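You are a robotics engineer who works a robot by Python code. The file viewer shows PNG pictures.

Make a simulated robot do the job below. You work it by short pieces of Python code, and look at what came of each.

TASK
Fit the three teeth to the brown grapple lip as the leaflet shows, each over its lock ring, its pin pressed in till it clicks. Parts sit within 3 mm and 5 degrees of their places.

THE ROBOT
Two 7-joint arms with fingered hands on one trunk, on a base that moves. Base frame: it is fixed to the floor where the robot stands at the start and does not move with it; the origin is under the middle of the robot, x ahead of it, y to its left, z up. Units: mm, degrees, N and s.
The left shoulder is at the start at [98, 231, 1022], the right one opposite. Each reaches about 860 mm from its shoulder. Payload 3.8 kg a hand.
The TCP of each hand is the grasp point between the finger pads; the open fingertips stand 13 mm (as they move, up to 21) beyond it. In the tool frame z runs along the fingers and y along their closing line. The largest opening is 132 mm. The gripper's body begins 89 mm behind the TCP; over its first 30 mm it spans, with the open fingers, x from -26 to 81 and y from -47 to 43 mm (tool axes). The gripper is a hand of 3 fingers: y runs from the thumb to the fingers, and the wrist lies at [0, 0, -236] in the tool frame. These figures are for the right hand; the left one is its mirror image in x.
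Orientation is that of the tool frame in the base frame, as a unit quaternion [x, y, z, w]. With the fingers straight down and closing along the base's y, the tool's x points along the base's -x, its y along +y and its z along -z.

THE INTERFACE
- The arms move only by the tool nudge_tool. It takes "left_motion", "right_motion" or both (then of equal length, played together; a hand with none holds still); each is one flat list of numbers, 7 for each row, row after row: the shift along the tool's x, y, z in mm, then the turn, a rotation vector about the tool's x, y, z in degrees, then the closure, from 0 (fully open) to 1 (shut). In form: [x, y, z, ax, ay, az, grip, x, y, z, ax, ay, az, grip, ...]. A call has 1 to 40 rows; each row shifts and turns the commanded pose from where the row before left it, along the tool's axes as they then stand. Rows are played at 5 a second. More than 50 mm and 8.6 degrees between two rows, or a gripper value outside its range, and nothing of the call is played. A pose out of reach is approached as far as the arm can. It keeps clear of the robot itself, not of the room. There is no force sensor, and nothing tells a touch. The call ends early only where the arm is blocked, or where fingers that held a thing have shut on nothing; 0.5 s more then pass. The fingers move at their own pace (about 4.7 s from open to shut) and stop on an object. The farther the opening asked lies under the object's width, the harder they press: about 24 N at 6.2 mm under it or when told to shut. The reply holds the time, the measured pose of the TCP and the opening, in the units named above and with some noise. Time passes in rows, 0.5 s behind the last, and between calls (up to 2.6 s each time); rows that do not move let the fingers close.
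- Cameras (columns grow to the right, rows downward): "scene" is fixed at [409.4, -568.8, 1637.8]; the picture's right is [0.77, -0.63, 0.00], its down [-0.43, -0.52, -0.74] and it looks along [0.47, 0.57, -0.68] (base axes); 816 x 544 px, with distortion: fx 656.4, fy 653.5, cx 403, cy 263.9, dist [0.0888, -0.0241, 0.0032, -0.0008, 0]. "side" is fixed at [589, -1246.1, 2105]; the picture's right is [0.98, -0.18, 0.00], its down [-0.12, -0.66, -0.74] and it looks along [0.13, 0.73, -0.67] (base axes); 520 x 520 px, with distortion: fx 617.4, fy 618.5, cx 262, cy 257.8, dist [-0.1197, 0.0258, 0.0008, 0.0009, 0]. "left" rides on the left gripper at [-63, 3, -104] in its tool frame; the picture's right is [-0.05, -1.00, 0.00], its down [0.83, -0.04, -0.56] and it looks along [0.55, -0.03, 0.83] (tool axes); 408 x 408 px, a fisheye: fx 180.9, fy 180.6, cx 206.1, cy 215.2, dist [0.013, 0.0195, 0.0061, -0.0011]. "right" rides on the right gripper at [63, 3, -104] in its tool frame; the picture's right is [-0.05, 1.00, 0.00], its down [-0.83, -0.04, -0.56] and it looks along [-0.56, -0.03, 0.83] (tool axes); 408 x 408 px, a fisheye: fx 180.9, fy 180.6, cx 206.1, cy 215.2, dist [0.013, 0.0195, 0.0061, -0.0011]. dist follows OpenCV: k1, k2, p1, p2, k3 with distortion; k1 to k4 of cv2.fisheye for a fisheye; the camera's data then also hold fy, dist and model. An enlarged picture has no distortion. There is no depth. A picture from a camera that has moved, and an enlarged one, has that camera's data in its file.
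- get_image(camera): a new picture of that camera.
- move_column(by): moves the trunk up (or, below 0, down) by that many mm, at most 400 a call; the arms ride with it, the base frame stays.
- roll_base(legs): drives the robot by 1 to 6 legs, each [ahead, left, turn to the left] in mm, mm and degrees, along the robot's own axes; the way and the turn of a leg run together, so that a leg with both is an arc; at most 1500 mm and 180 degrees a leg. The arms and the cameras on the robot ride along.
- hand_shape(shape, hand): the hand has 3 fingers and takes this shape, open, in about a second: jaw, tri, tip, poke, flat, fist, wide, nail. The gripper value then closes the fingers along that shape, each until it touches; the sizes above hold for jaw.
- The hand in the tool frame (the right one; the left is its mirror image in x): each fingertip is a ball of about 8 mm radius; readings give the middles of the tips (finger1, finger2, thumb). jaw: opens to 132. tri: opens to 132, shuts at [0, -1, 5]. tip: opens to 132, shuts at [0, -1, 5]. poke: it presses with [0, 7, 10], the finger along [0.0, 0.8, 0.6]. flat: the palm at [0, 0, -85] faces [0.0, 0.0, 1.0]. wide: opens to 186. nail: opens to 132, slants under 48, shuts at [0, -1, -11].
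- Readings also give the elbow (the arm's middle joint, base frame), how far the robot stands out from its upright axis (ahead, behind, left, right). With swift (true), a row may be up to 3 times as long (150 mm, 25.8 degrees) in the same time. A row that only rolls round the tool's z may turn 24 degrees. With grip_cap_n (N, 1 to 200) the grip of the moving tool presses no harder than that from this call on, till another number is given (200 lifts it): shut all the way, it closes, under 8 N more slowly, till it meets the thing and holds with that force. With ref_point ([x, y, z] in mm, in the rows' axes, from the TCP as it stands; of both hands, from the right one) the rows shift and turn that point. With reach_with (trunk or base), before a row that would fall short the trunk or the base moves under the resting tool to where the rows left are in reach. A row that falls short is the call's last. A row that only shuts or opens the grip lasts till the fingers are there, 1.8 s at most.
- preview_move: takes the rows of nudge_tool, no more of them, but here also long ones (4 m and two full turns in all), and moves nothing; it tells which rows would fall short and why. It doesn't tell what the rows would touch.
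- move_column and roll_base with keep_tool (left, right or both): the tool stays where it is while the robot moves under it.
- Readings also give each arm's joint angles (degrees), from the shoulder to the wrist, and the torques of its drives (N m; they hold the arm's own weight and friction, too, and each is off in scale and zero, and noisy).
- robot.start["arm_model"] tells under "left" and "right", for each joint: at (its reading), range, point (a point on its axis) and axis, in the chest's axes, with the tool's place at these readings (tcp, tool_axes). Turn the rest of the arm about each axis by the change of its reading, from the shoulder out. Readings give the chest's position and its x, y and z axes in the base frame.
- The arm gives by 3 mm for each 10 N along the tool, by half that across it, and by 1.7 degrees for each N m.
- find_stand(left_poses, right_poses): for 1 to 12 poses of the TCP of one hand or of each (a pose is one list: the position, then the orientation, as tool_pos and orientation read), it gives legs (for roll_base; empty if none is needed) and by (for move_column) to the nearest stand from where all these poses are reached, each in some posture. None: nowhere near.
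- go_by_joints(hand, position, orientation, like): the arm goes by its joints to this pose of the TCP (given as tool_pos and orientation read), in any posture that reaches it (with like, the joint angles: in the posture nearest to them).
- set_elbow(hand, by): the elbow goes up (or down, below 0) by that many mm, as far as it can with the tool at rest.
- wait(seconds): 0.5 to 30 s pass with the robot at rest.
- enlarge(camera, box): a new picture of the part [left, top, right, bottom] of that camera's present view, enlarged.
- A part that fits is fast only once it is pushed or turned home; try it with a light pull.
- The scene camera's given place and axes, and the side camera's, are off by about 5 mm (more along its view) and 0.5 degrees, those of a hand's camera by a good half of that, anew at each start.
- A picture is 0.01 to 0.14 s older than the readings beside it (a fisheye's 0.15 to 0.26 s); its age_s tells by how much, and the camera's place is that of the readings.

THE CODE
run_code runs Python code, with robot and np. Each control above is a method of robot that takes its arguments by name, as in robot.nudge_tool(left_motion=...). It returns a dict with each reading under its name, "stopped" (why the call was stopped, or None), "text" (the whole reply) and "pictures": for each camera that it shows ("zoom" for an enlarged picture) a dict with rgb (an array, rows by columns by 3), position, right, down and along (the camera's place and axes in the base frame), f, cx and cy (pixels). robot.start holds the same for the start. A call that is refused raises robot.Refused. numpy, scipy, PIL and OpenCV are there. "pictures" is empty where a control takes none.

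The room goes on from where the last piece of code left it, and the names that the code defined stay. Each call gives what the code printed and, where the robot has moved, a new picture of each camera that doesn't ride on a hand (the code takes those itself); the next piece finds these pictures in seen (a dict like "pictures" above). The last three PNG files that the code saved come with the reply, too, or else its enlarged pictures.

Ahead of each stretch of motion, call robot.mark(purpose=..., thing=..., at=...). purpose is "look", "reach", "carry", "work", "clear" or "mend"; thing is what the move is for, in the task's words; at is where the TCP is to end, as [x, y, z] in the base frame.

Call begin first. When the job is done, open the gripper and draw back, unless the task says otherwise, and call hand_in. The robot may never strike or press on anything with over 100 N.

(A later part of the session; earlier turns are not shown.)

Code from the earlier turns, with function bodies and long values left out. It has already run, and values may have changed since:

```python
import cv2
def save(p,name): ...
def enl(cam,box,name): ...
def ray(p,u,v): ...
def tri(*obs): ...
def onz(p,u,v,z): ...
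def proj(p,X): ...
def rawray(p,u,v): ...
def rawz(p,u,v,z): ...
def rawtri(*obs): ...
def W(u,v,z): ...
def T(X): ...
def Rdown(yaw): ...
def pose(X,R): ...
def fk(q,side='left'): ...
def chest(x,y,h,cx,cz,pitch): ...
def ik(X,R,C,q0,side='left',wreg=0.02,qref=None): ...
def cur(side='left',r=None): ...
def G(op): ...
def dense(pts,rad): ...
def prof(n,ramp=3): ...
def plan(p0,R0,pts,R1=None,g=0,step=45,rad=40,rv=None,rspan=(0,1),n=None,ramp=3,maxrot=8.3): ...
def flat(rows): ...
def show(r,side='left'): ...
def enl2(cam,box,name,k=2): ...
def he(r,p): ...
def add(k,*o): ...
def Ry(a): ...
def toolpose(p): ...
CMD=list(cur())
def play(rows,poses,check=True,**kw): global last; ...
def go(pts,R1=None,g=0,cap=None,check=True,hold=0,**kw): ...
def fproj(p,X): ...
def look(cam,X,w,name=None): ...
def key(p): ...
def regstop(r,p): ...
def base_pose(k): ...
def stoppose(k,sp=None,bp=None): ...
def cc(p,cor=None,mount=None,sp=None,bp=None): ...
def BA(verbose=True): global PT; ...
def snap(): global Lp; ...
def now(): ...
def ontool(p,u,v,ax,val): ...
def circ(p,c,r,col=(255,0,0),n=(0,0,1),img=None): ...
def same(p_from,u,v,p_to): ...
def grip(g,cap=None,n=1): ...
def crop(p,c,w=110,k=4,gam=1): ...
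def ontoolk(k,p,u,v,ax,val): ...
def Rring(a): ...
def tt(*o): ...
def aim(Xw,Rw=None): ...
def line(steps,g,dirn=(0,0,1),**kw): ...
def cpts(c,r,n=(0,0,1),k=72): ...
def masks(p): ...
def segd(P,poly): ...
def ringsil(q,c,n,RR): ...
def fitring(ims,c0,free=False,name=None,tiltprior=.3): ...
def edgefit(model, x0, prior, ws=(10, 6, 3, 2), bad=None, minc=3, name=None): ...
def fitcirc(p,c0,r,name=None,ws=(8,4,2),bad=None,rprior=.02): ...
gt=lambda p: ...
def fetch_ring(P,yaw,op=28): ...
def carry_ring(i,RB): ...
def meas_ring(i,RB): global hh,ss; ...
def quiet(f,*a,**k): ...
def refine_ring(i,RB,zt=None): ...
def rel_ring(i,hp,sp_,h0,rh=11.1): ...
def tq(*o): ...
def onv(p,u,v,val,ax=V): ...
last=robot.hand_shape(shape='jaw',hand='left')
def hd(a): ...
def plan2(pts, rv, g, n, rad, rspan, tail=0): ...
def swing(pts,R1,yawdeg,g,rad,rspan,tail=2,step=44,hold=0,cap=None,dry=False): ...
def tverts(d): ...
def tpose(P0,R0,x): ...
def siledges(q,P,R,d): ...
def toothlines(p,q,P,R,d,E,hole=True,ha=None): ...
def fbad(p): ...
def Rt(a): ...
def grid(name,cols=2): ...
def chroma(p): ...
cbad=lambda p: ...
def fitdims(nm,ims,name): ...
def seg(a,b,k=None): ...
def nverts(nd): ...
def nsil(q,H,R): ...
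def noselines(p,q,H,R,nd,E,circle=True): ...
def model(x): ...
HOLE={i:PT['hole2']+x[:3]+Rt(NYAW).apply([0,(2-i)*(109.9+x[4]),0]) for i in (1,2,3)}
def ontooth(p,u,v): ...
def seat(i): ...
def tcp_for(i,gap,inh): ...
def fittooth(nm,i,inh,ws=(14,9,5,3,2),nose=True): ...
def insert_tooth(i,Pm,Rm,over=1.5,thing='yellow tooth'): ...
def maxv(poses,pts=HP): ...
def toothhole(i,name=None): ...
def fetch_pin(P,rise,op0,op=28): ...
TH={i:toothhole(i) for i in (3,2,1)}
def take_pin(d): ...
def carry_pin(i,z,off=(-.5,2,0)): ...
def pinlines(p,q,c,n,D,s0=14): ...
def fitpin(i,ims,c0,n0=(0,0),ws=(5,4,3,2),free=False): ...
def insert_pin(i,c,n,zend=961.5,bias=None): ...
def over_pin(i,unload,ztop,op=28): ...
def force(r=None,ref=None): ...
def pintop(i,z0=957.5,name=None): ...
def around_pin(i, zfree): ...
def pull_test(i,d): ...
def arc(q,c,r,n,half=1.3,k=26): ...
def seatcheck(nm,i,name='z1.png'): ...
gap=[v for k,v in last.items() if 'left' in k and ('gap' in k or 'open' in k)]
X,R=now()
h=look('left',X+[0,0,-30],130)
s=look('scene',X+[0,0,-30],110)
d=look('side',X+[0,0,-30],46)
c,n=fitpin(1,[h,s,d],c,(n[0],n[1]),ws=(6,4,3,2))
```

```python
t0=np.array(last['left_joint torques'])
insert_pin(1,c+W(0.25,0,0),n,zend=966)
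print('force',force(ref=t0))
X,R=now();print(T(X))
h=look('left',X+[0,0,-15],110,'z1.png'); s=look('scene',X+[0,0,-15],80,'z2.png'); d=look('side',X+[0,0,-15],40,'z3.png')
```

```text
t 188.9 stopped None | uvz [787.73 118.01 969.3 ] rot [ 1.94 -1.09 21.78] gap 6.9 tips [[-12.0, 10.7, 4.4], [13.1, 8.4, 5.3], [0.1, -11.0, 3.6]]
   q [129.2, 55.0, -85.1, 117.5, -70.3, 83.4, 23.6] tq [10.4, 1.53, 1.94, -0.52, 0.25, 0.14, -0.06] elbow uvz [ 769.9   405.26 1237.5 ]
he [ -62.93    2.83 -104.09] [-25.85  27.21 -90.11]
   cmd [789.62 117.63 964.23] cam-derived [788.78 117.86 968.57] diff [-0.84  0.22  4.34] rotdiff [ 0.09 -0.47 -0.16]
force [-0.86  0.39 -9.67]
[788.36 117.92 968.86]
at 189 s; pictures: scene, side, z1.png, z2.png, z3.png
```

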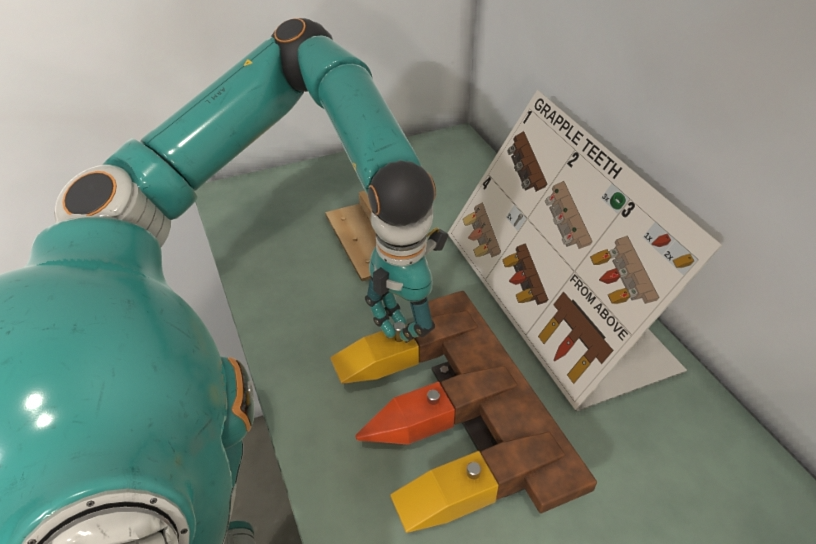

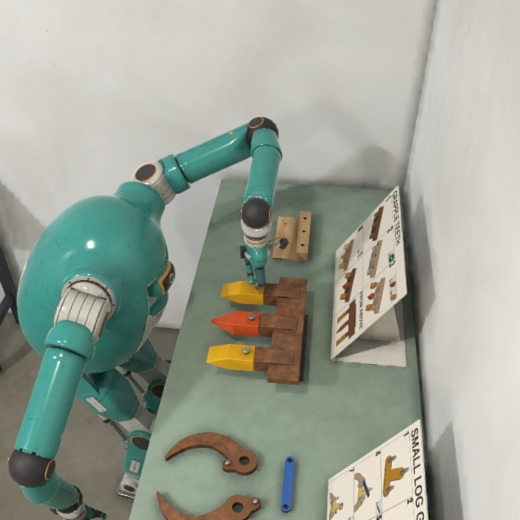

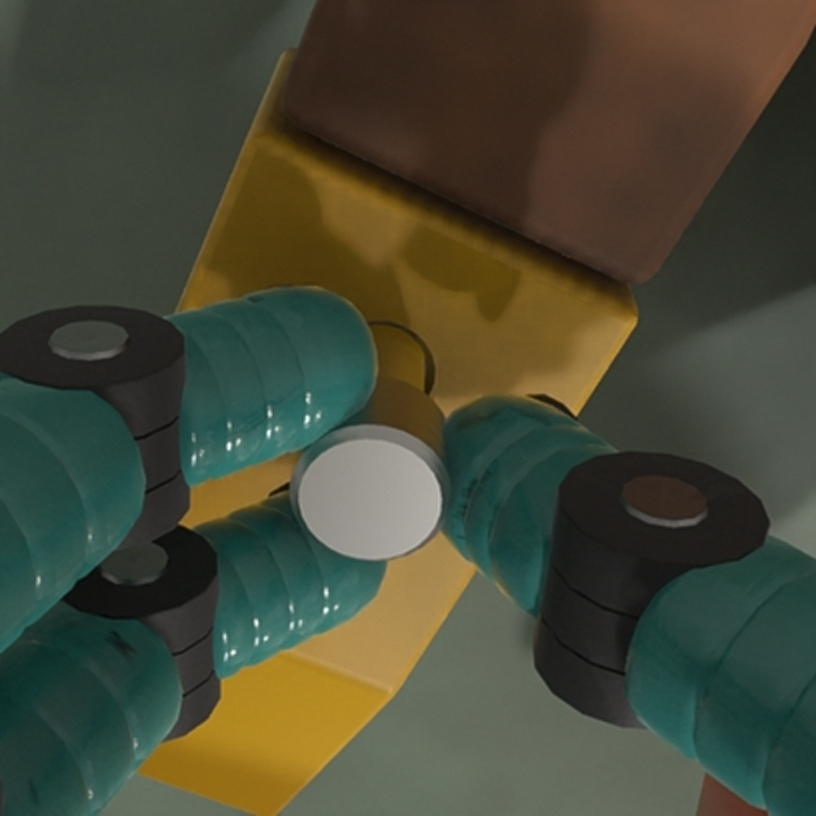

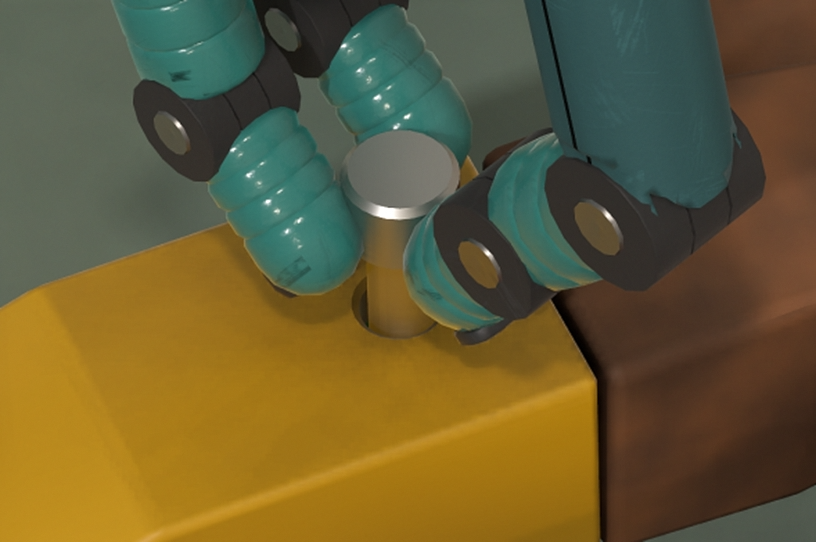

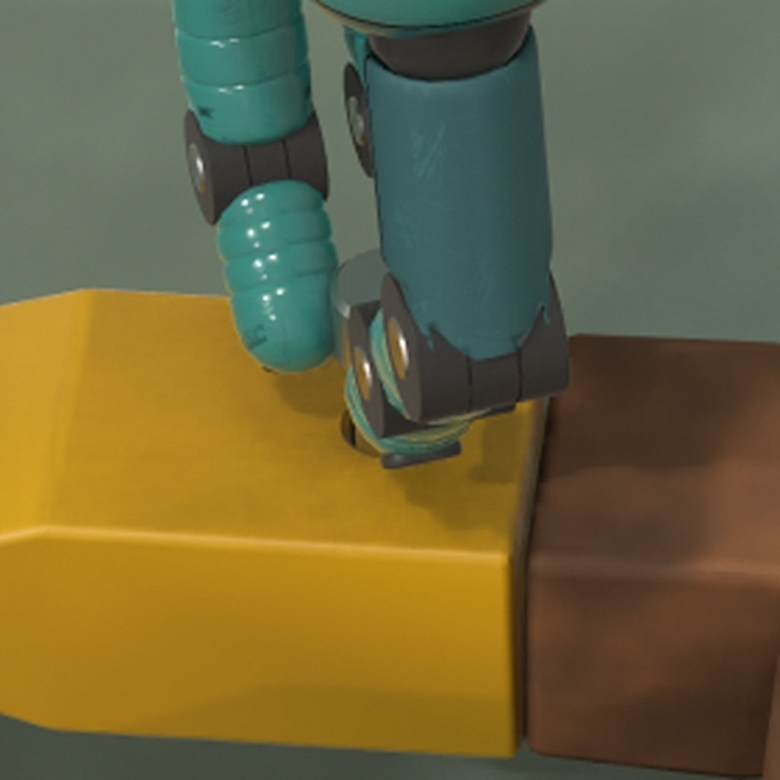

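```python
over_pin(1,unload=3.5,ztop=971.5)
X,R=now();tp=X+R.apply([-.2,-23.3,3.8]);e=T(tp-TH[1]);print('thumb - hole',e,T(X))
s=look('scene',TH[1]+[0,0,25],80,'z1.png')
assert np.hypot(e[0],e[1])<2.2 and 987<X[2]<991.5
t0=np.array(last['left_joint torques'])
robot.mark(purpose='work',thing='pin',at=[X[0],X[1],968])
st=np.array([3,4,4,4,4,4,4,3.5,3,2.5,0]);st*=(X[2]-953.7)/st.sum()
line(list(st),G(28),(0,0,-1))
print('force',force(ref=t0));X,R=now();print(T(X))
s=look('scene',TH[1]+[0,0,12],80,'z2.png'); d=look('side',TH[1]+[0,0,12],40,'z3.png')
pintop(1)
```

```text
t 190.2 stopped None | uvz [787.89 118.89 967.1 ] rot [ 2.07 -1.   21.9 ] gap 29.3 tips [[-12.5, 21.8, 4.6], [12.2, 21.8, 4.9], [0.4, -23.3, 4.4]]
   q [129.1, 55.0, -85.2, 117.6, -70.3, 83.5, 23.6] tq [14.37, 2.88, 4.97, -1.34, 0.06, 0.03, -0.06] elbow uvz [ 768.63  406.76 1237.6 ]
he [ -60.6     2.8  -103.24] [-25.97  27.2  -90.06]
   cmd [789.62 117.63 967.73] cam-derived [786.61 118.   965.58] diff [-3.02  0.36 -2.14] rotdiff [ 0.26 -0.27 -0.1 ]
t 191.9 stopped None | uvz [780.72 141.49 989.6 ] rot [ 2.07 -1.   21.9 ] gap 29.3 tips [[-12.5, 21.8, 4.6], [12.2, 21.8, 4.9], [0.4, -23.3, 4.4]]
   q [131.4, 60.2, -84.1, 120.5, -67.0, 85.3, 22.0] tq [13.35, 2.48, 4.66, -1.35, 0.13, 0.1, -0.04] elbow uvz [ 755.29  430.46 1248.3 ]
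he [ -60.54    4.08 -105.2 ] [-26.02  27.13 -89.98]
   cmd [781.29 142.15 990.54] cam-derived [778.86 141.87 990.07] diff [-2.43 -0.28 -0.46] rotdiff [ 0.31 -0.27 -0.2 ]
thumb - hole [ 0.05 -0.2  41.03] [779.6  141.72 989.88]
t 194.6 stopped None | uvz [781.96 139.04 969.2 ] rot [ 0.08 -1.06 21.79] gap 27.7 tips [[-11.9, 22.0, 5.4], [12.2, 21.8, 4.9], [-0.6, -21.2, 2.7]]
   q [128.6, 60.5, -84.6, 122.5, -71.0, 82.1, 23.1] tq [2.29, -0.62, -3.96, 2.22, 0.38, 0.65, -0.08] elbow uvz [ 758.67  435.63 1238.5 ]
he [ -61.64    3.33 -103.59] [-25.92  27.26 -90.14]
   cmd [781.29 142.15 954.35] cam-derived [781.58 138.82 968.06] diff [ 0.28 -3.34 13.71] rotdiff [-1.72 -0.72 -0.14]
force [ -0.7    2.   -31.27]
[781.73 138.9  968.52]
pin 1 top z 955.04 off [0.39 0.11]
at 195 s; pictures: scene, side, z1.png, z2.png, z3.png
```

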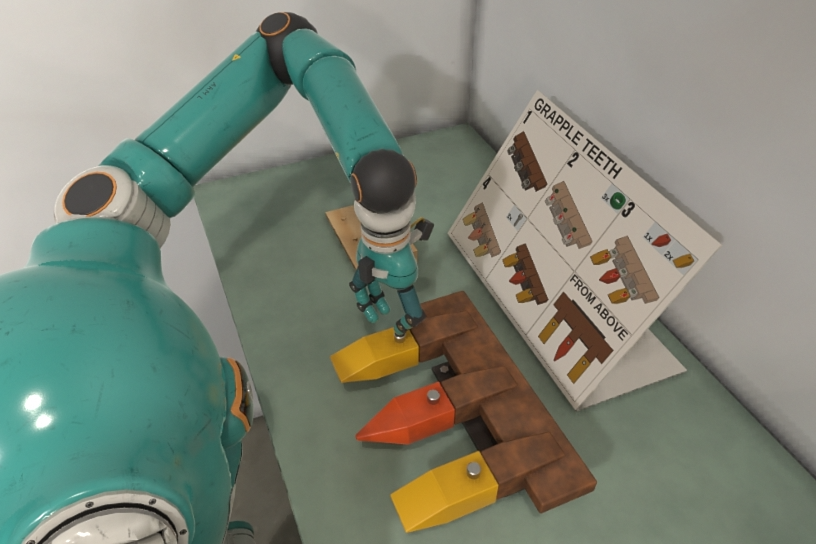

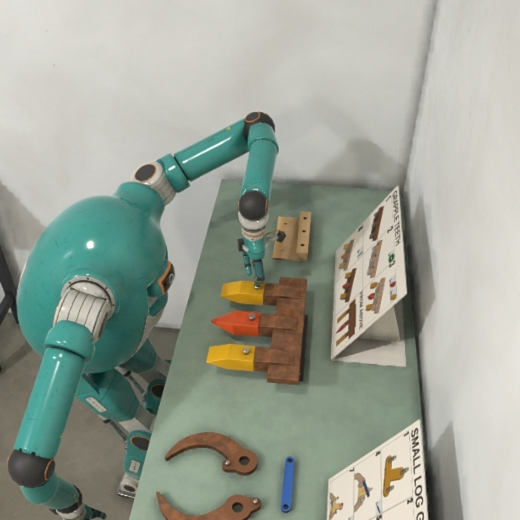

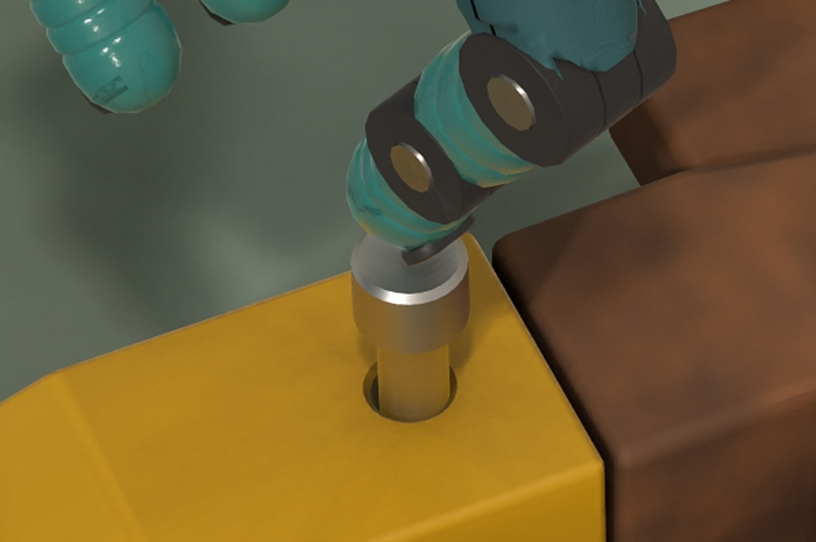

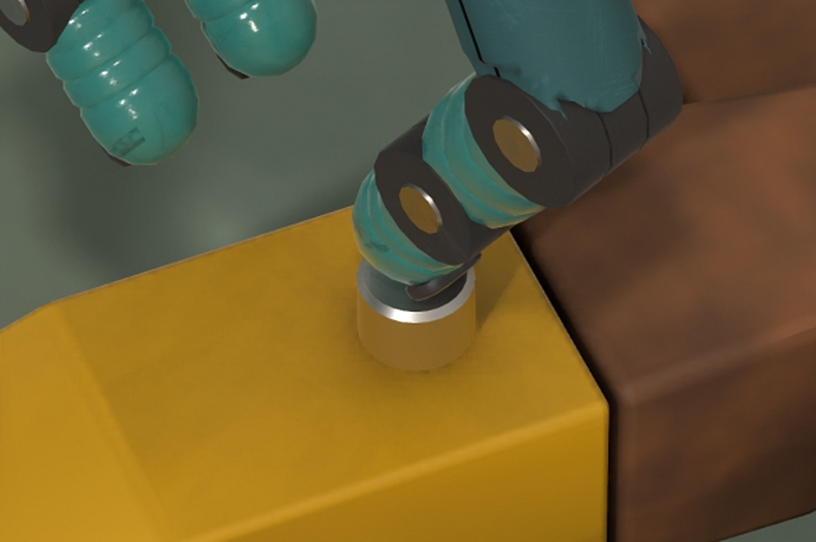

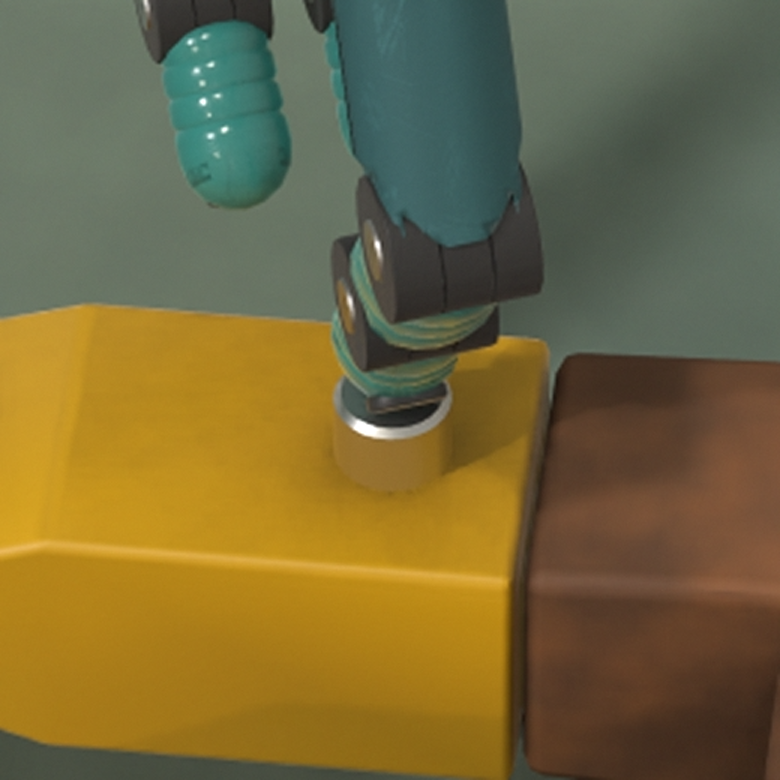

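```python
OFF=W(1.8,-0.2,0)-Ry(22).apply([0,0.6,0])
around_pin(1,-0.3)
X,R=now();h=look('left',TH[1]+[0,0,8],110,'z1.png'); s=look('scene',TH[1]+[0,0,12],80,'z2.png')
P=np.array([TH[1][0],TH[1][1],956.15])
a,r=quiet(fitcirc,h,P,6.95,None,ws=(14,8,4,2));print(T(X),'pin in tool',R.inv().apply(a-X),R.inv().apply(P-X),r)
print('force',force(ref=t0))
pintop(1)
```

```text
t 196.4 stopped None | uvz [789.25 118.87 961.5 ] rot [ 0.08 -0.24 21.79] gap 27.4 tips [[-11.9, 22.0, 5.4], [12.2, 21.8, 4.9], [-0.3, -23.1, 4.4]]
   q [128.5, 56.5, -85.7, 118.9, -71.3, 81.0, 23.1] tq [13.59, 3.17, 4.81, -1.07, -0.03, -0.08, -0.01] elbow uvz [ 767.93  409.48 1237.6 ]
he [ -61.75    1.74 -104.85] [-26.02  27.24 -90.04]
   cmd [790.53 117.89 960.  ] cam-derived [789.35 117.35 961.69] diff [-1.18 -0.53  1.69] rotdiff [ 0.23 -0.16 -0.22]
[789.31 117.96 961.61] pin in tool [-0.67  0.94  5.47] [-0.08  2.71  5.47] 6.949955553021838
force [-0.03  0.95  1.2 ]
pin 1 top z 955.94 off [ 0.47 -0.65]
at 196 s; pictures: scene, side, z1.png, z2.png
```

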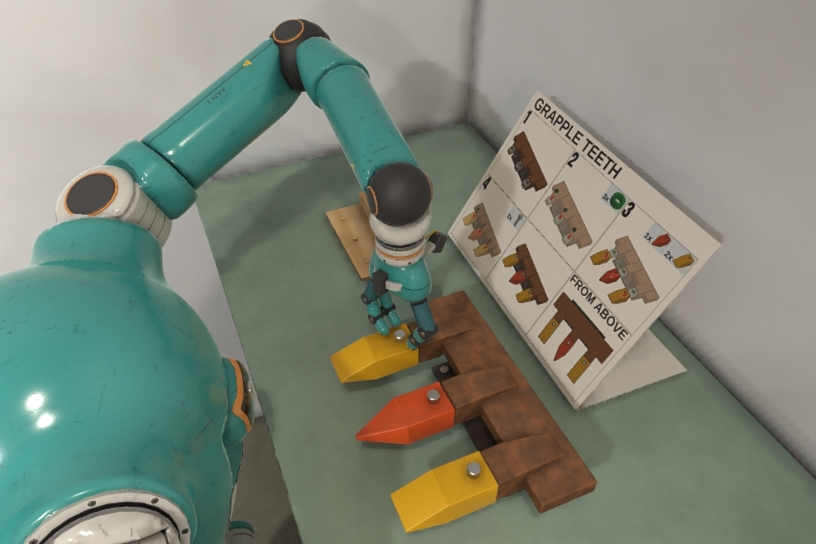

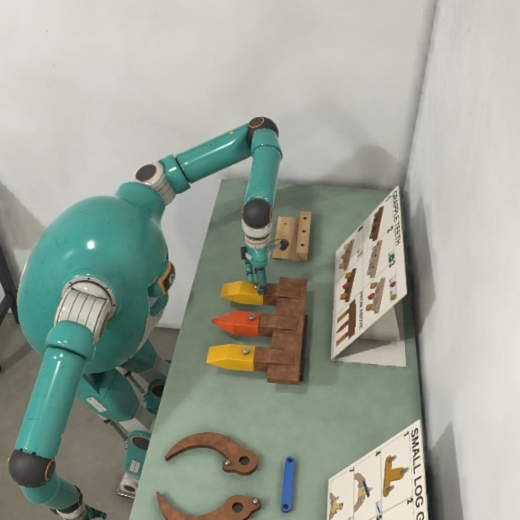

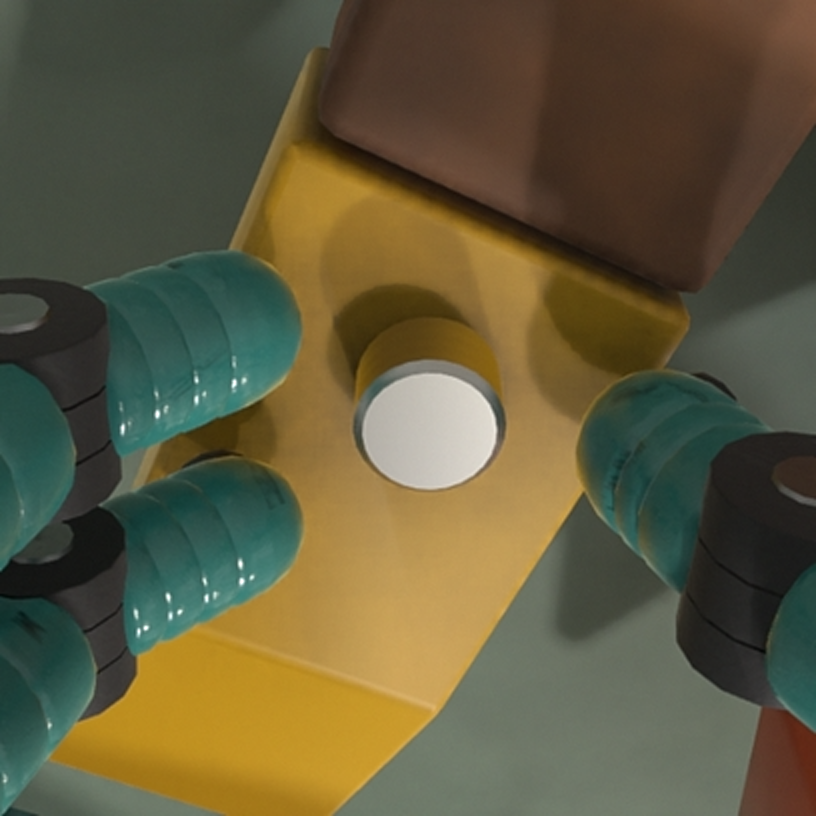

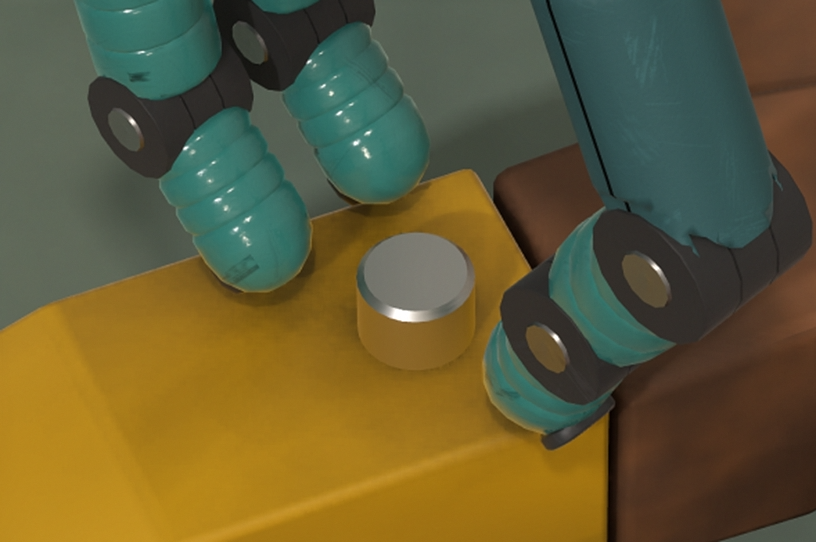

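```python
s0=s;b0,r0=quiet(fitcirc,s0,P,6.95,None,ws=(8,4,2))
pull_test(1,CMD[1].apply([0,-1.0,2.4]))
X,R=now();print(T(X))
h=look('left',TH[1]+[0,0,8],110,'z1.png'); s=look('scene',TH[1]+[0,0,12],80,'z2.png')
b,r=quiet(fitcirc,s,b0,6.95,None,ws=(8,4,2));print(T(b-b0),r,r0)
```

```text
t 198.2 stopped None | uvz [790.51 116.01 960.3 ] rot [ 0.08 -0.24 21.79] gap 6.1 tips [[-12.2, 9.5, 4.6], [11.8, 11.1, 5.0], [0.8, -12.2, 3.9]]
   q [128.4, 56.4, -85.6, 118.9, -71.4, 80.9, 23.2] tq [14.46, 4.14, 5.13, -1.06, 0.06, 0.61, -0.02] elbow uvz [ 766.77  415.18 1234.3 ]
he [ -62.01    4.53 -105.04] [-26.06  27.2  -89.97]
   cmd [790.91 116.96 960.6 ] cam-derived [789.76 117.28 960.69] diff [-1.15  0.32  0.09] rotdiff [ 0.26 -0.15 -0.3 ]
pull force [-0.47  2.81  3.57]
[790.06 116.77 960.53]
[-0.57  0.73  0.  ] 6.951898060007784 6.992033834093476
at 198 s; pictures: scene, side, z1.png, z2.png
```

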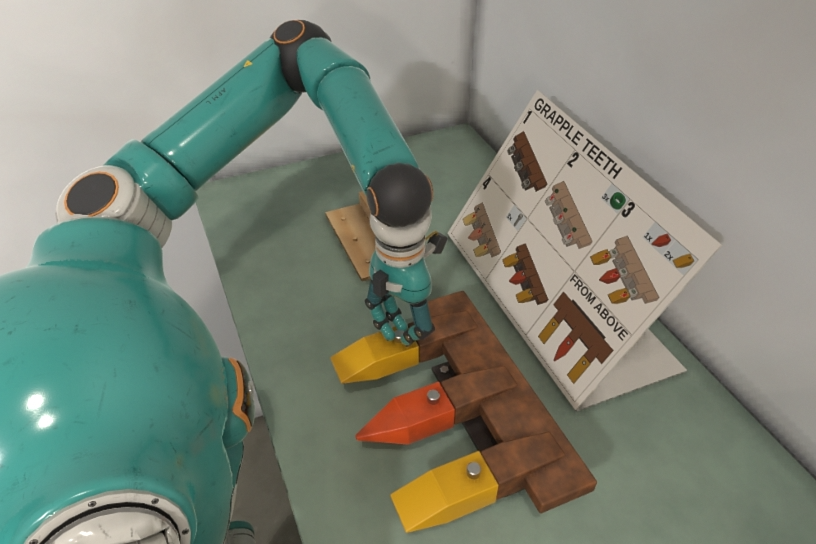

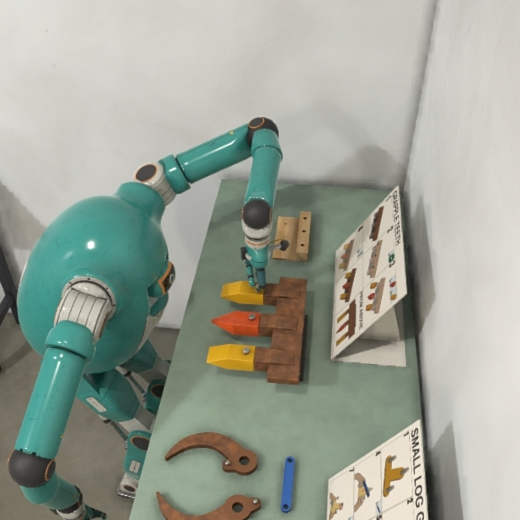

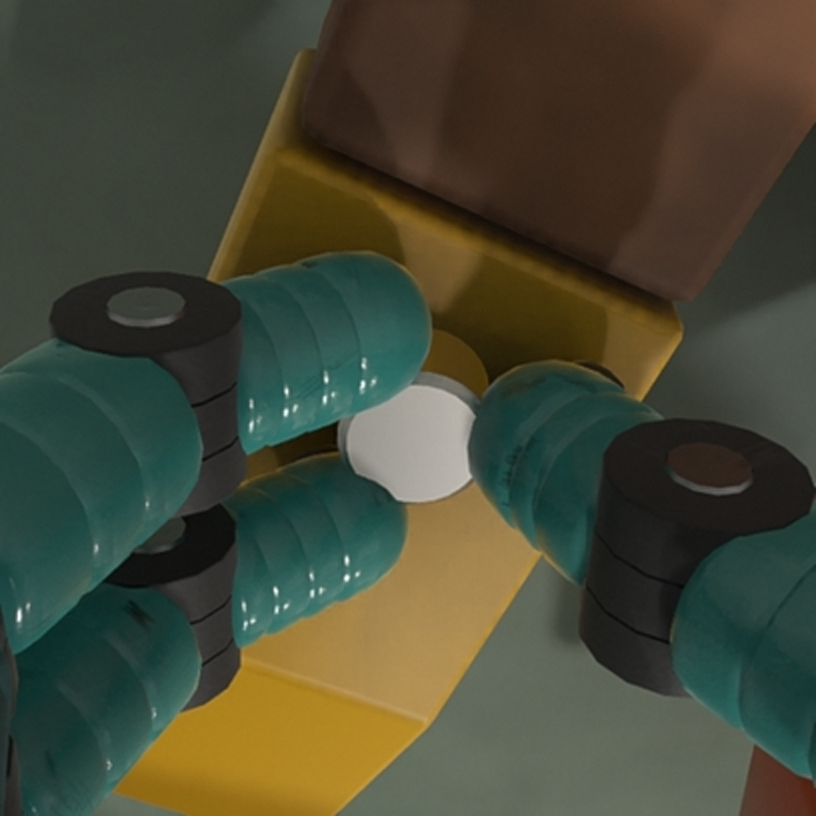

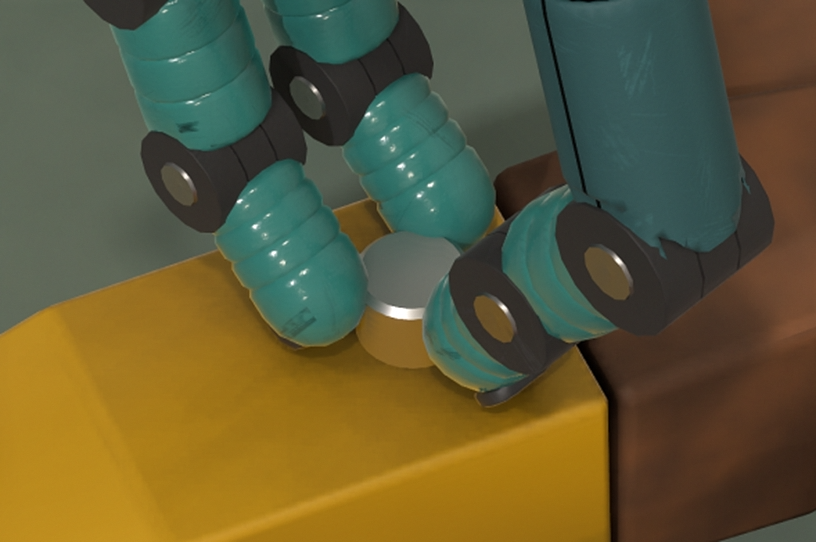

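```python
Xe=W(800,215,1090);robot.mark(purpose='clear',thing='pin',at=list(Xe))
p0=CMD[0]
rows,poses=plan(CMD[0],CMD[1],[p0+[0,0,70],Xe],None,g=lambda f:G(28)*max(0,1-f*2.5),step=30,rad=40,ramp=3)
rows=np.vstack([[0,0,0,0,0,0,G(28)],rows])
play(rows,poses,True,grip_cap_n=200)
for i in (1,2,3): pintop(i)
a=look('scene',HOLE[2]+W(-10,0,0),420,'z1.png');b=look('side',HOLE[2]+W(-10,0,0),150,'z2.png')
ims=[look('scene',TH[i]+[0,0,6],70)['rgb'] for i in (1,2,3)]
save(np.hstack([im[:,136:680] for im in ims]),'z3.png')
```

```text
t 201.5 stopped None | uvz [ 799.08  215.79 1092.2 ] rot [ 0.08 -0.24 21.79] gap 130.6 tips [[-12.5, 74.1, 5.2], [12.2, 73.9, 5.3], [-0.1, -75.2, 4.3]]
   q [136.3, 74.1, -77.3, 114.2, -57.8, 98.4, 7.9] tq [11.32, 0.26, 4.34, -2.43, -0.02, 0.06, -0.05] elbow uvz [ 705.8   492.72 1269.2 ]
he [ -62.3     2.39 -103.54] [-26.05  27.33 -89.99]
   cmd [ 800.  215. 1090.] cam-derived [ 799.36  214.97 1091.19] diff [-0.64 -0.03  1.19] rotdiff [ 0.17 -0.09 -0.25]
pin 1 top z 956.47 off [ 0.01 -0.55]
pin 2 top z 956.23 off [ 0.41 -0.03]
pin 3 top z 956.18 off [0.32 0.09]
at 202 s; pictures: scene, side, z1.png, z2.png, z3.png
```

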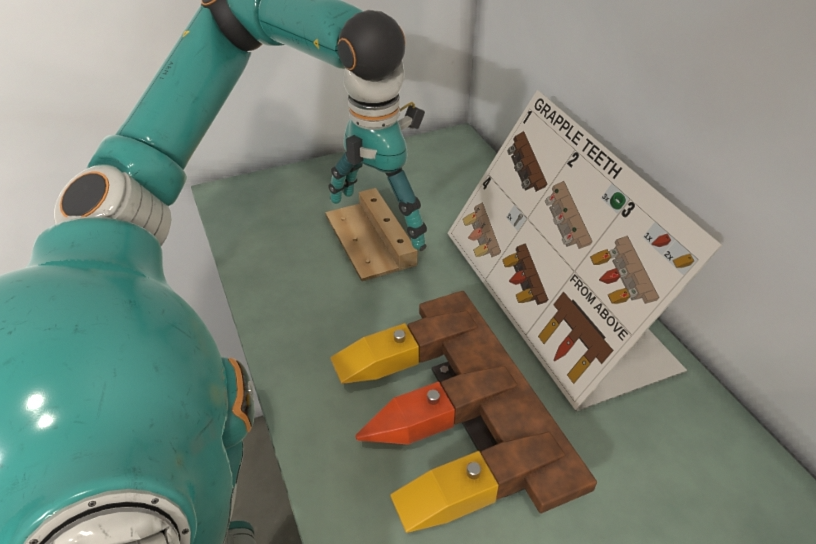

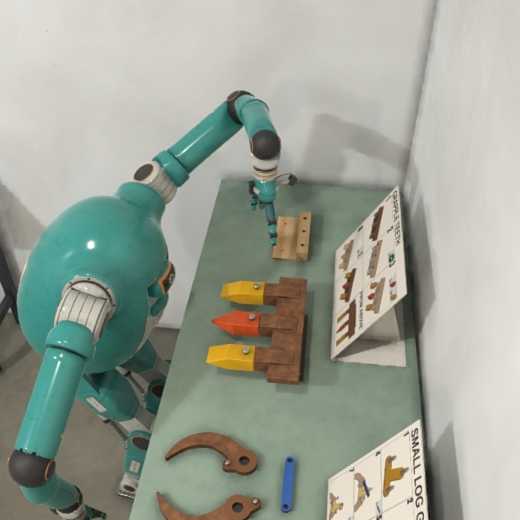

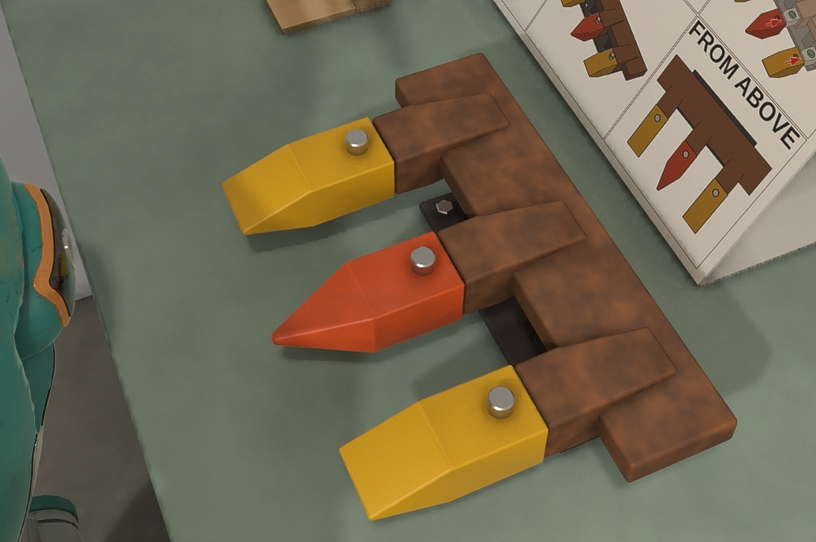

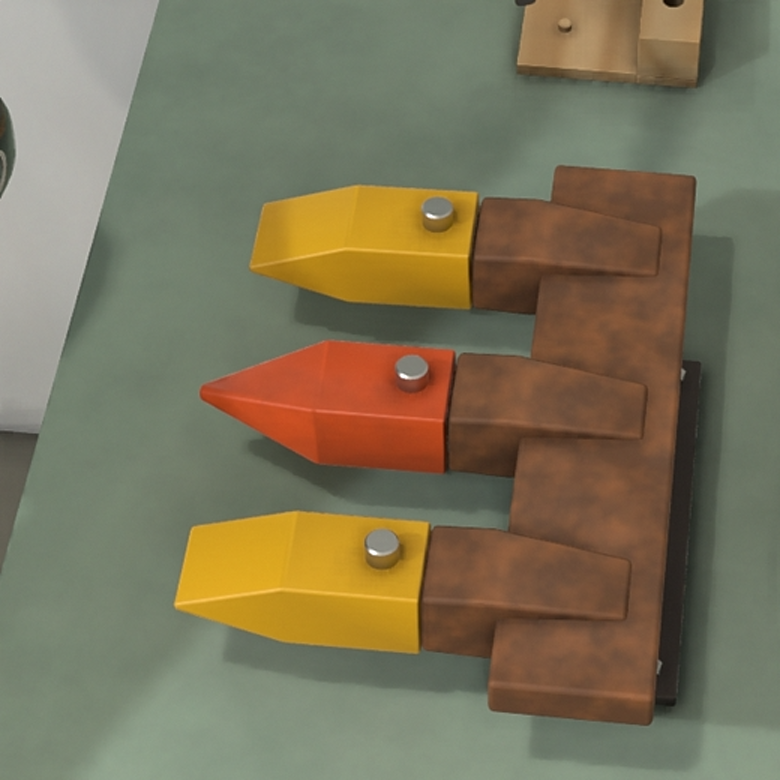

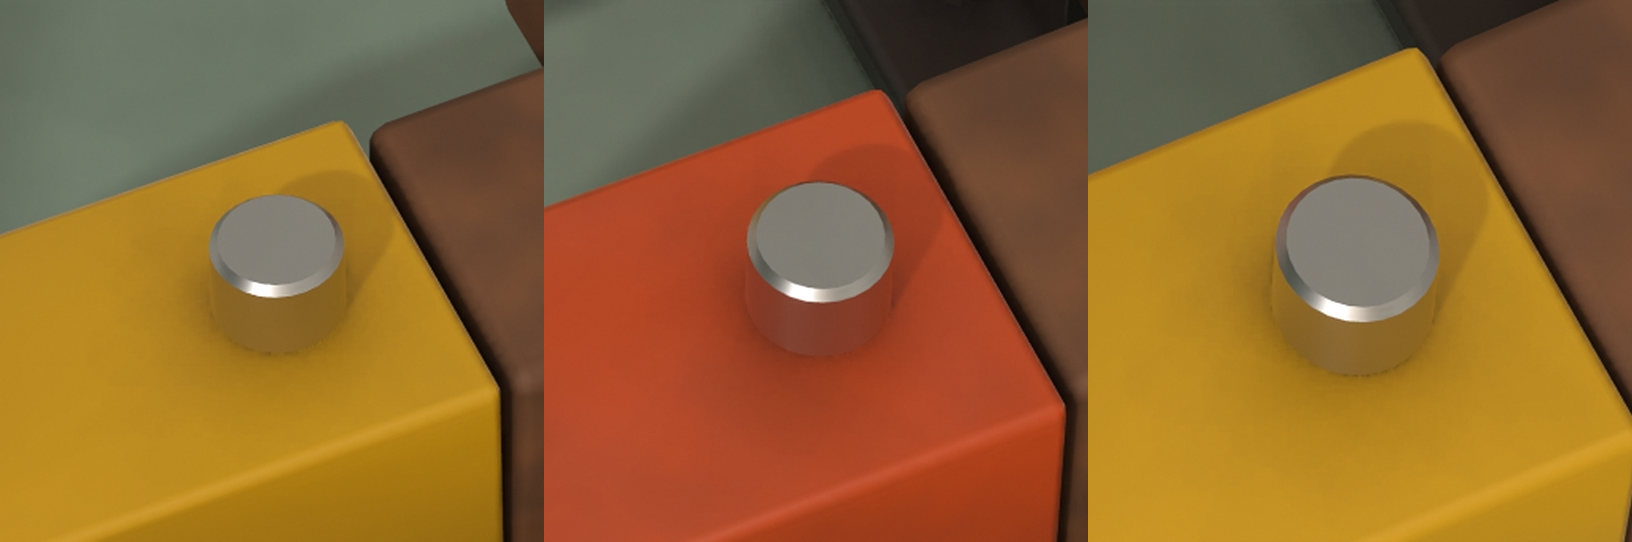

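```python
sc=robot.get_image(camera='scene')['pictures']['scene']['rgb'];sd=robot.get_image(camera='side')['pictures']['side']['rgb']
st=robot.start['pictures']
save(np.hstack([st['scene']['rgb'],sc]),'z1.png');save(np.hstack([st['side']['rgb'],sd]),'z2.png')
z=robot.enlarge(camera='scene',box=[420,150,780,400])['pictures']['zoom']['rgb'];save(cv2.resize(z,None,fx=1.6,fy=1.6,interpolation=cv2.INTER_CUBIC),'z3.png')
```

```text
at 202 s; pictures: z1.png, z2.png, z3.png
```

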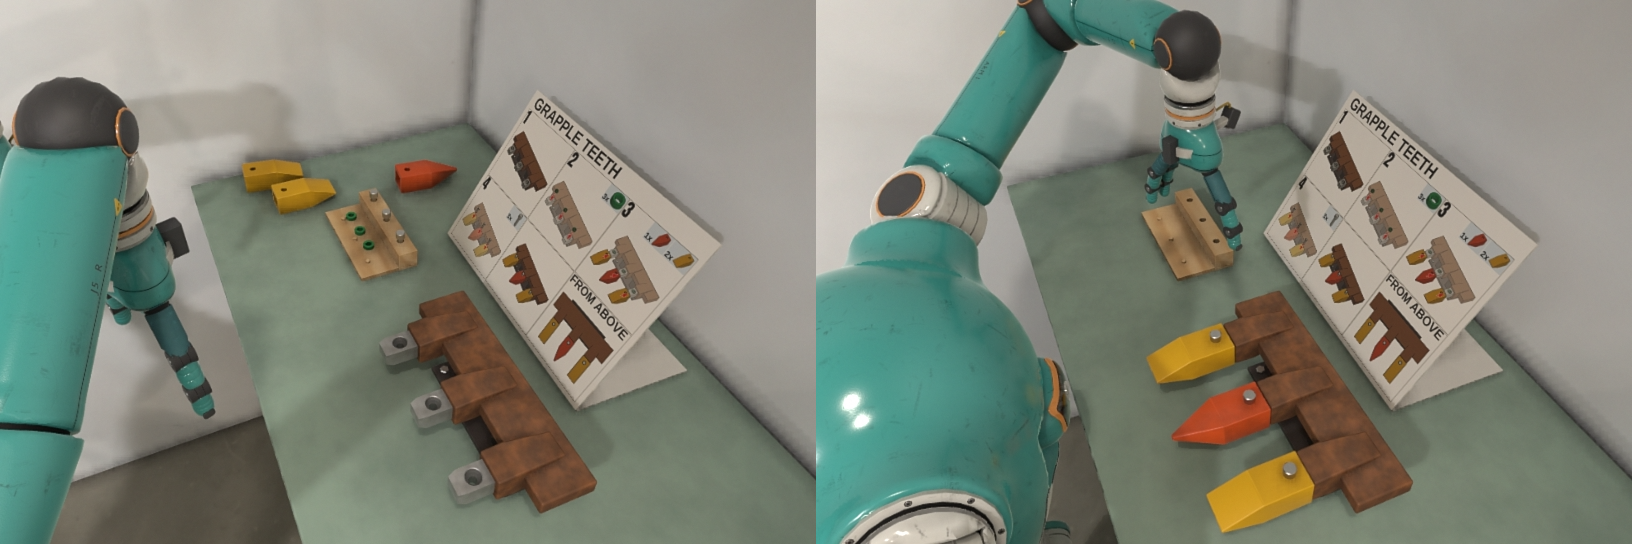

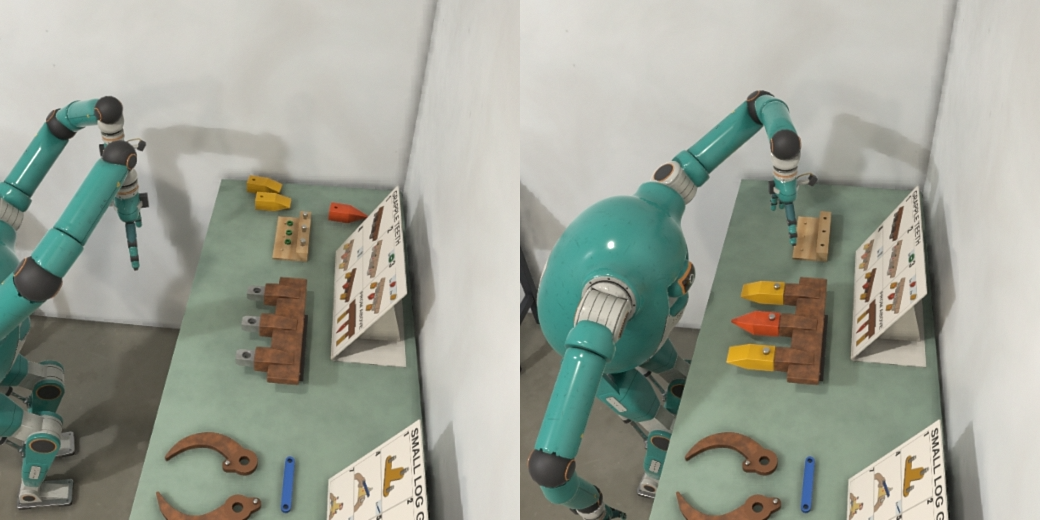

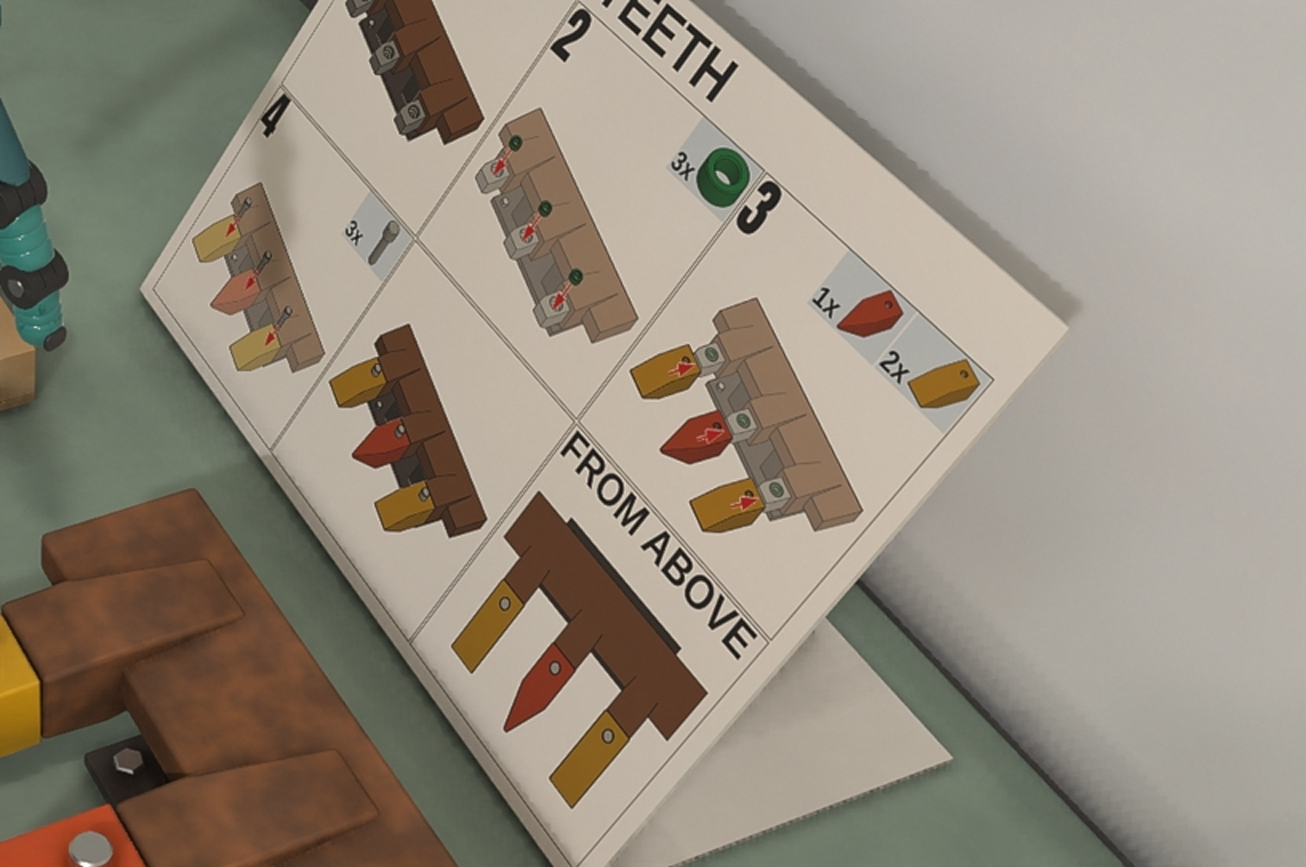

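Request:
hand_in()

```text
Handed in.
```

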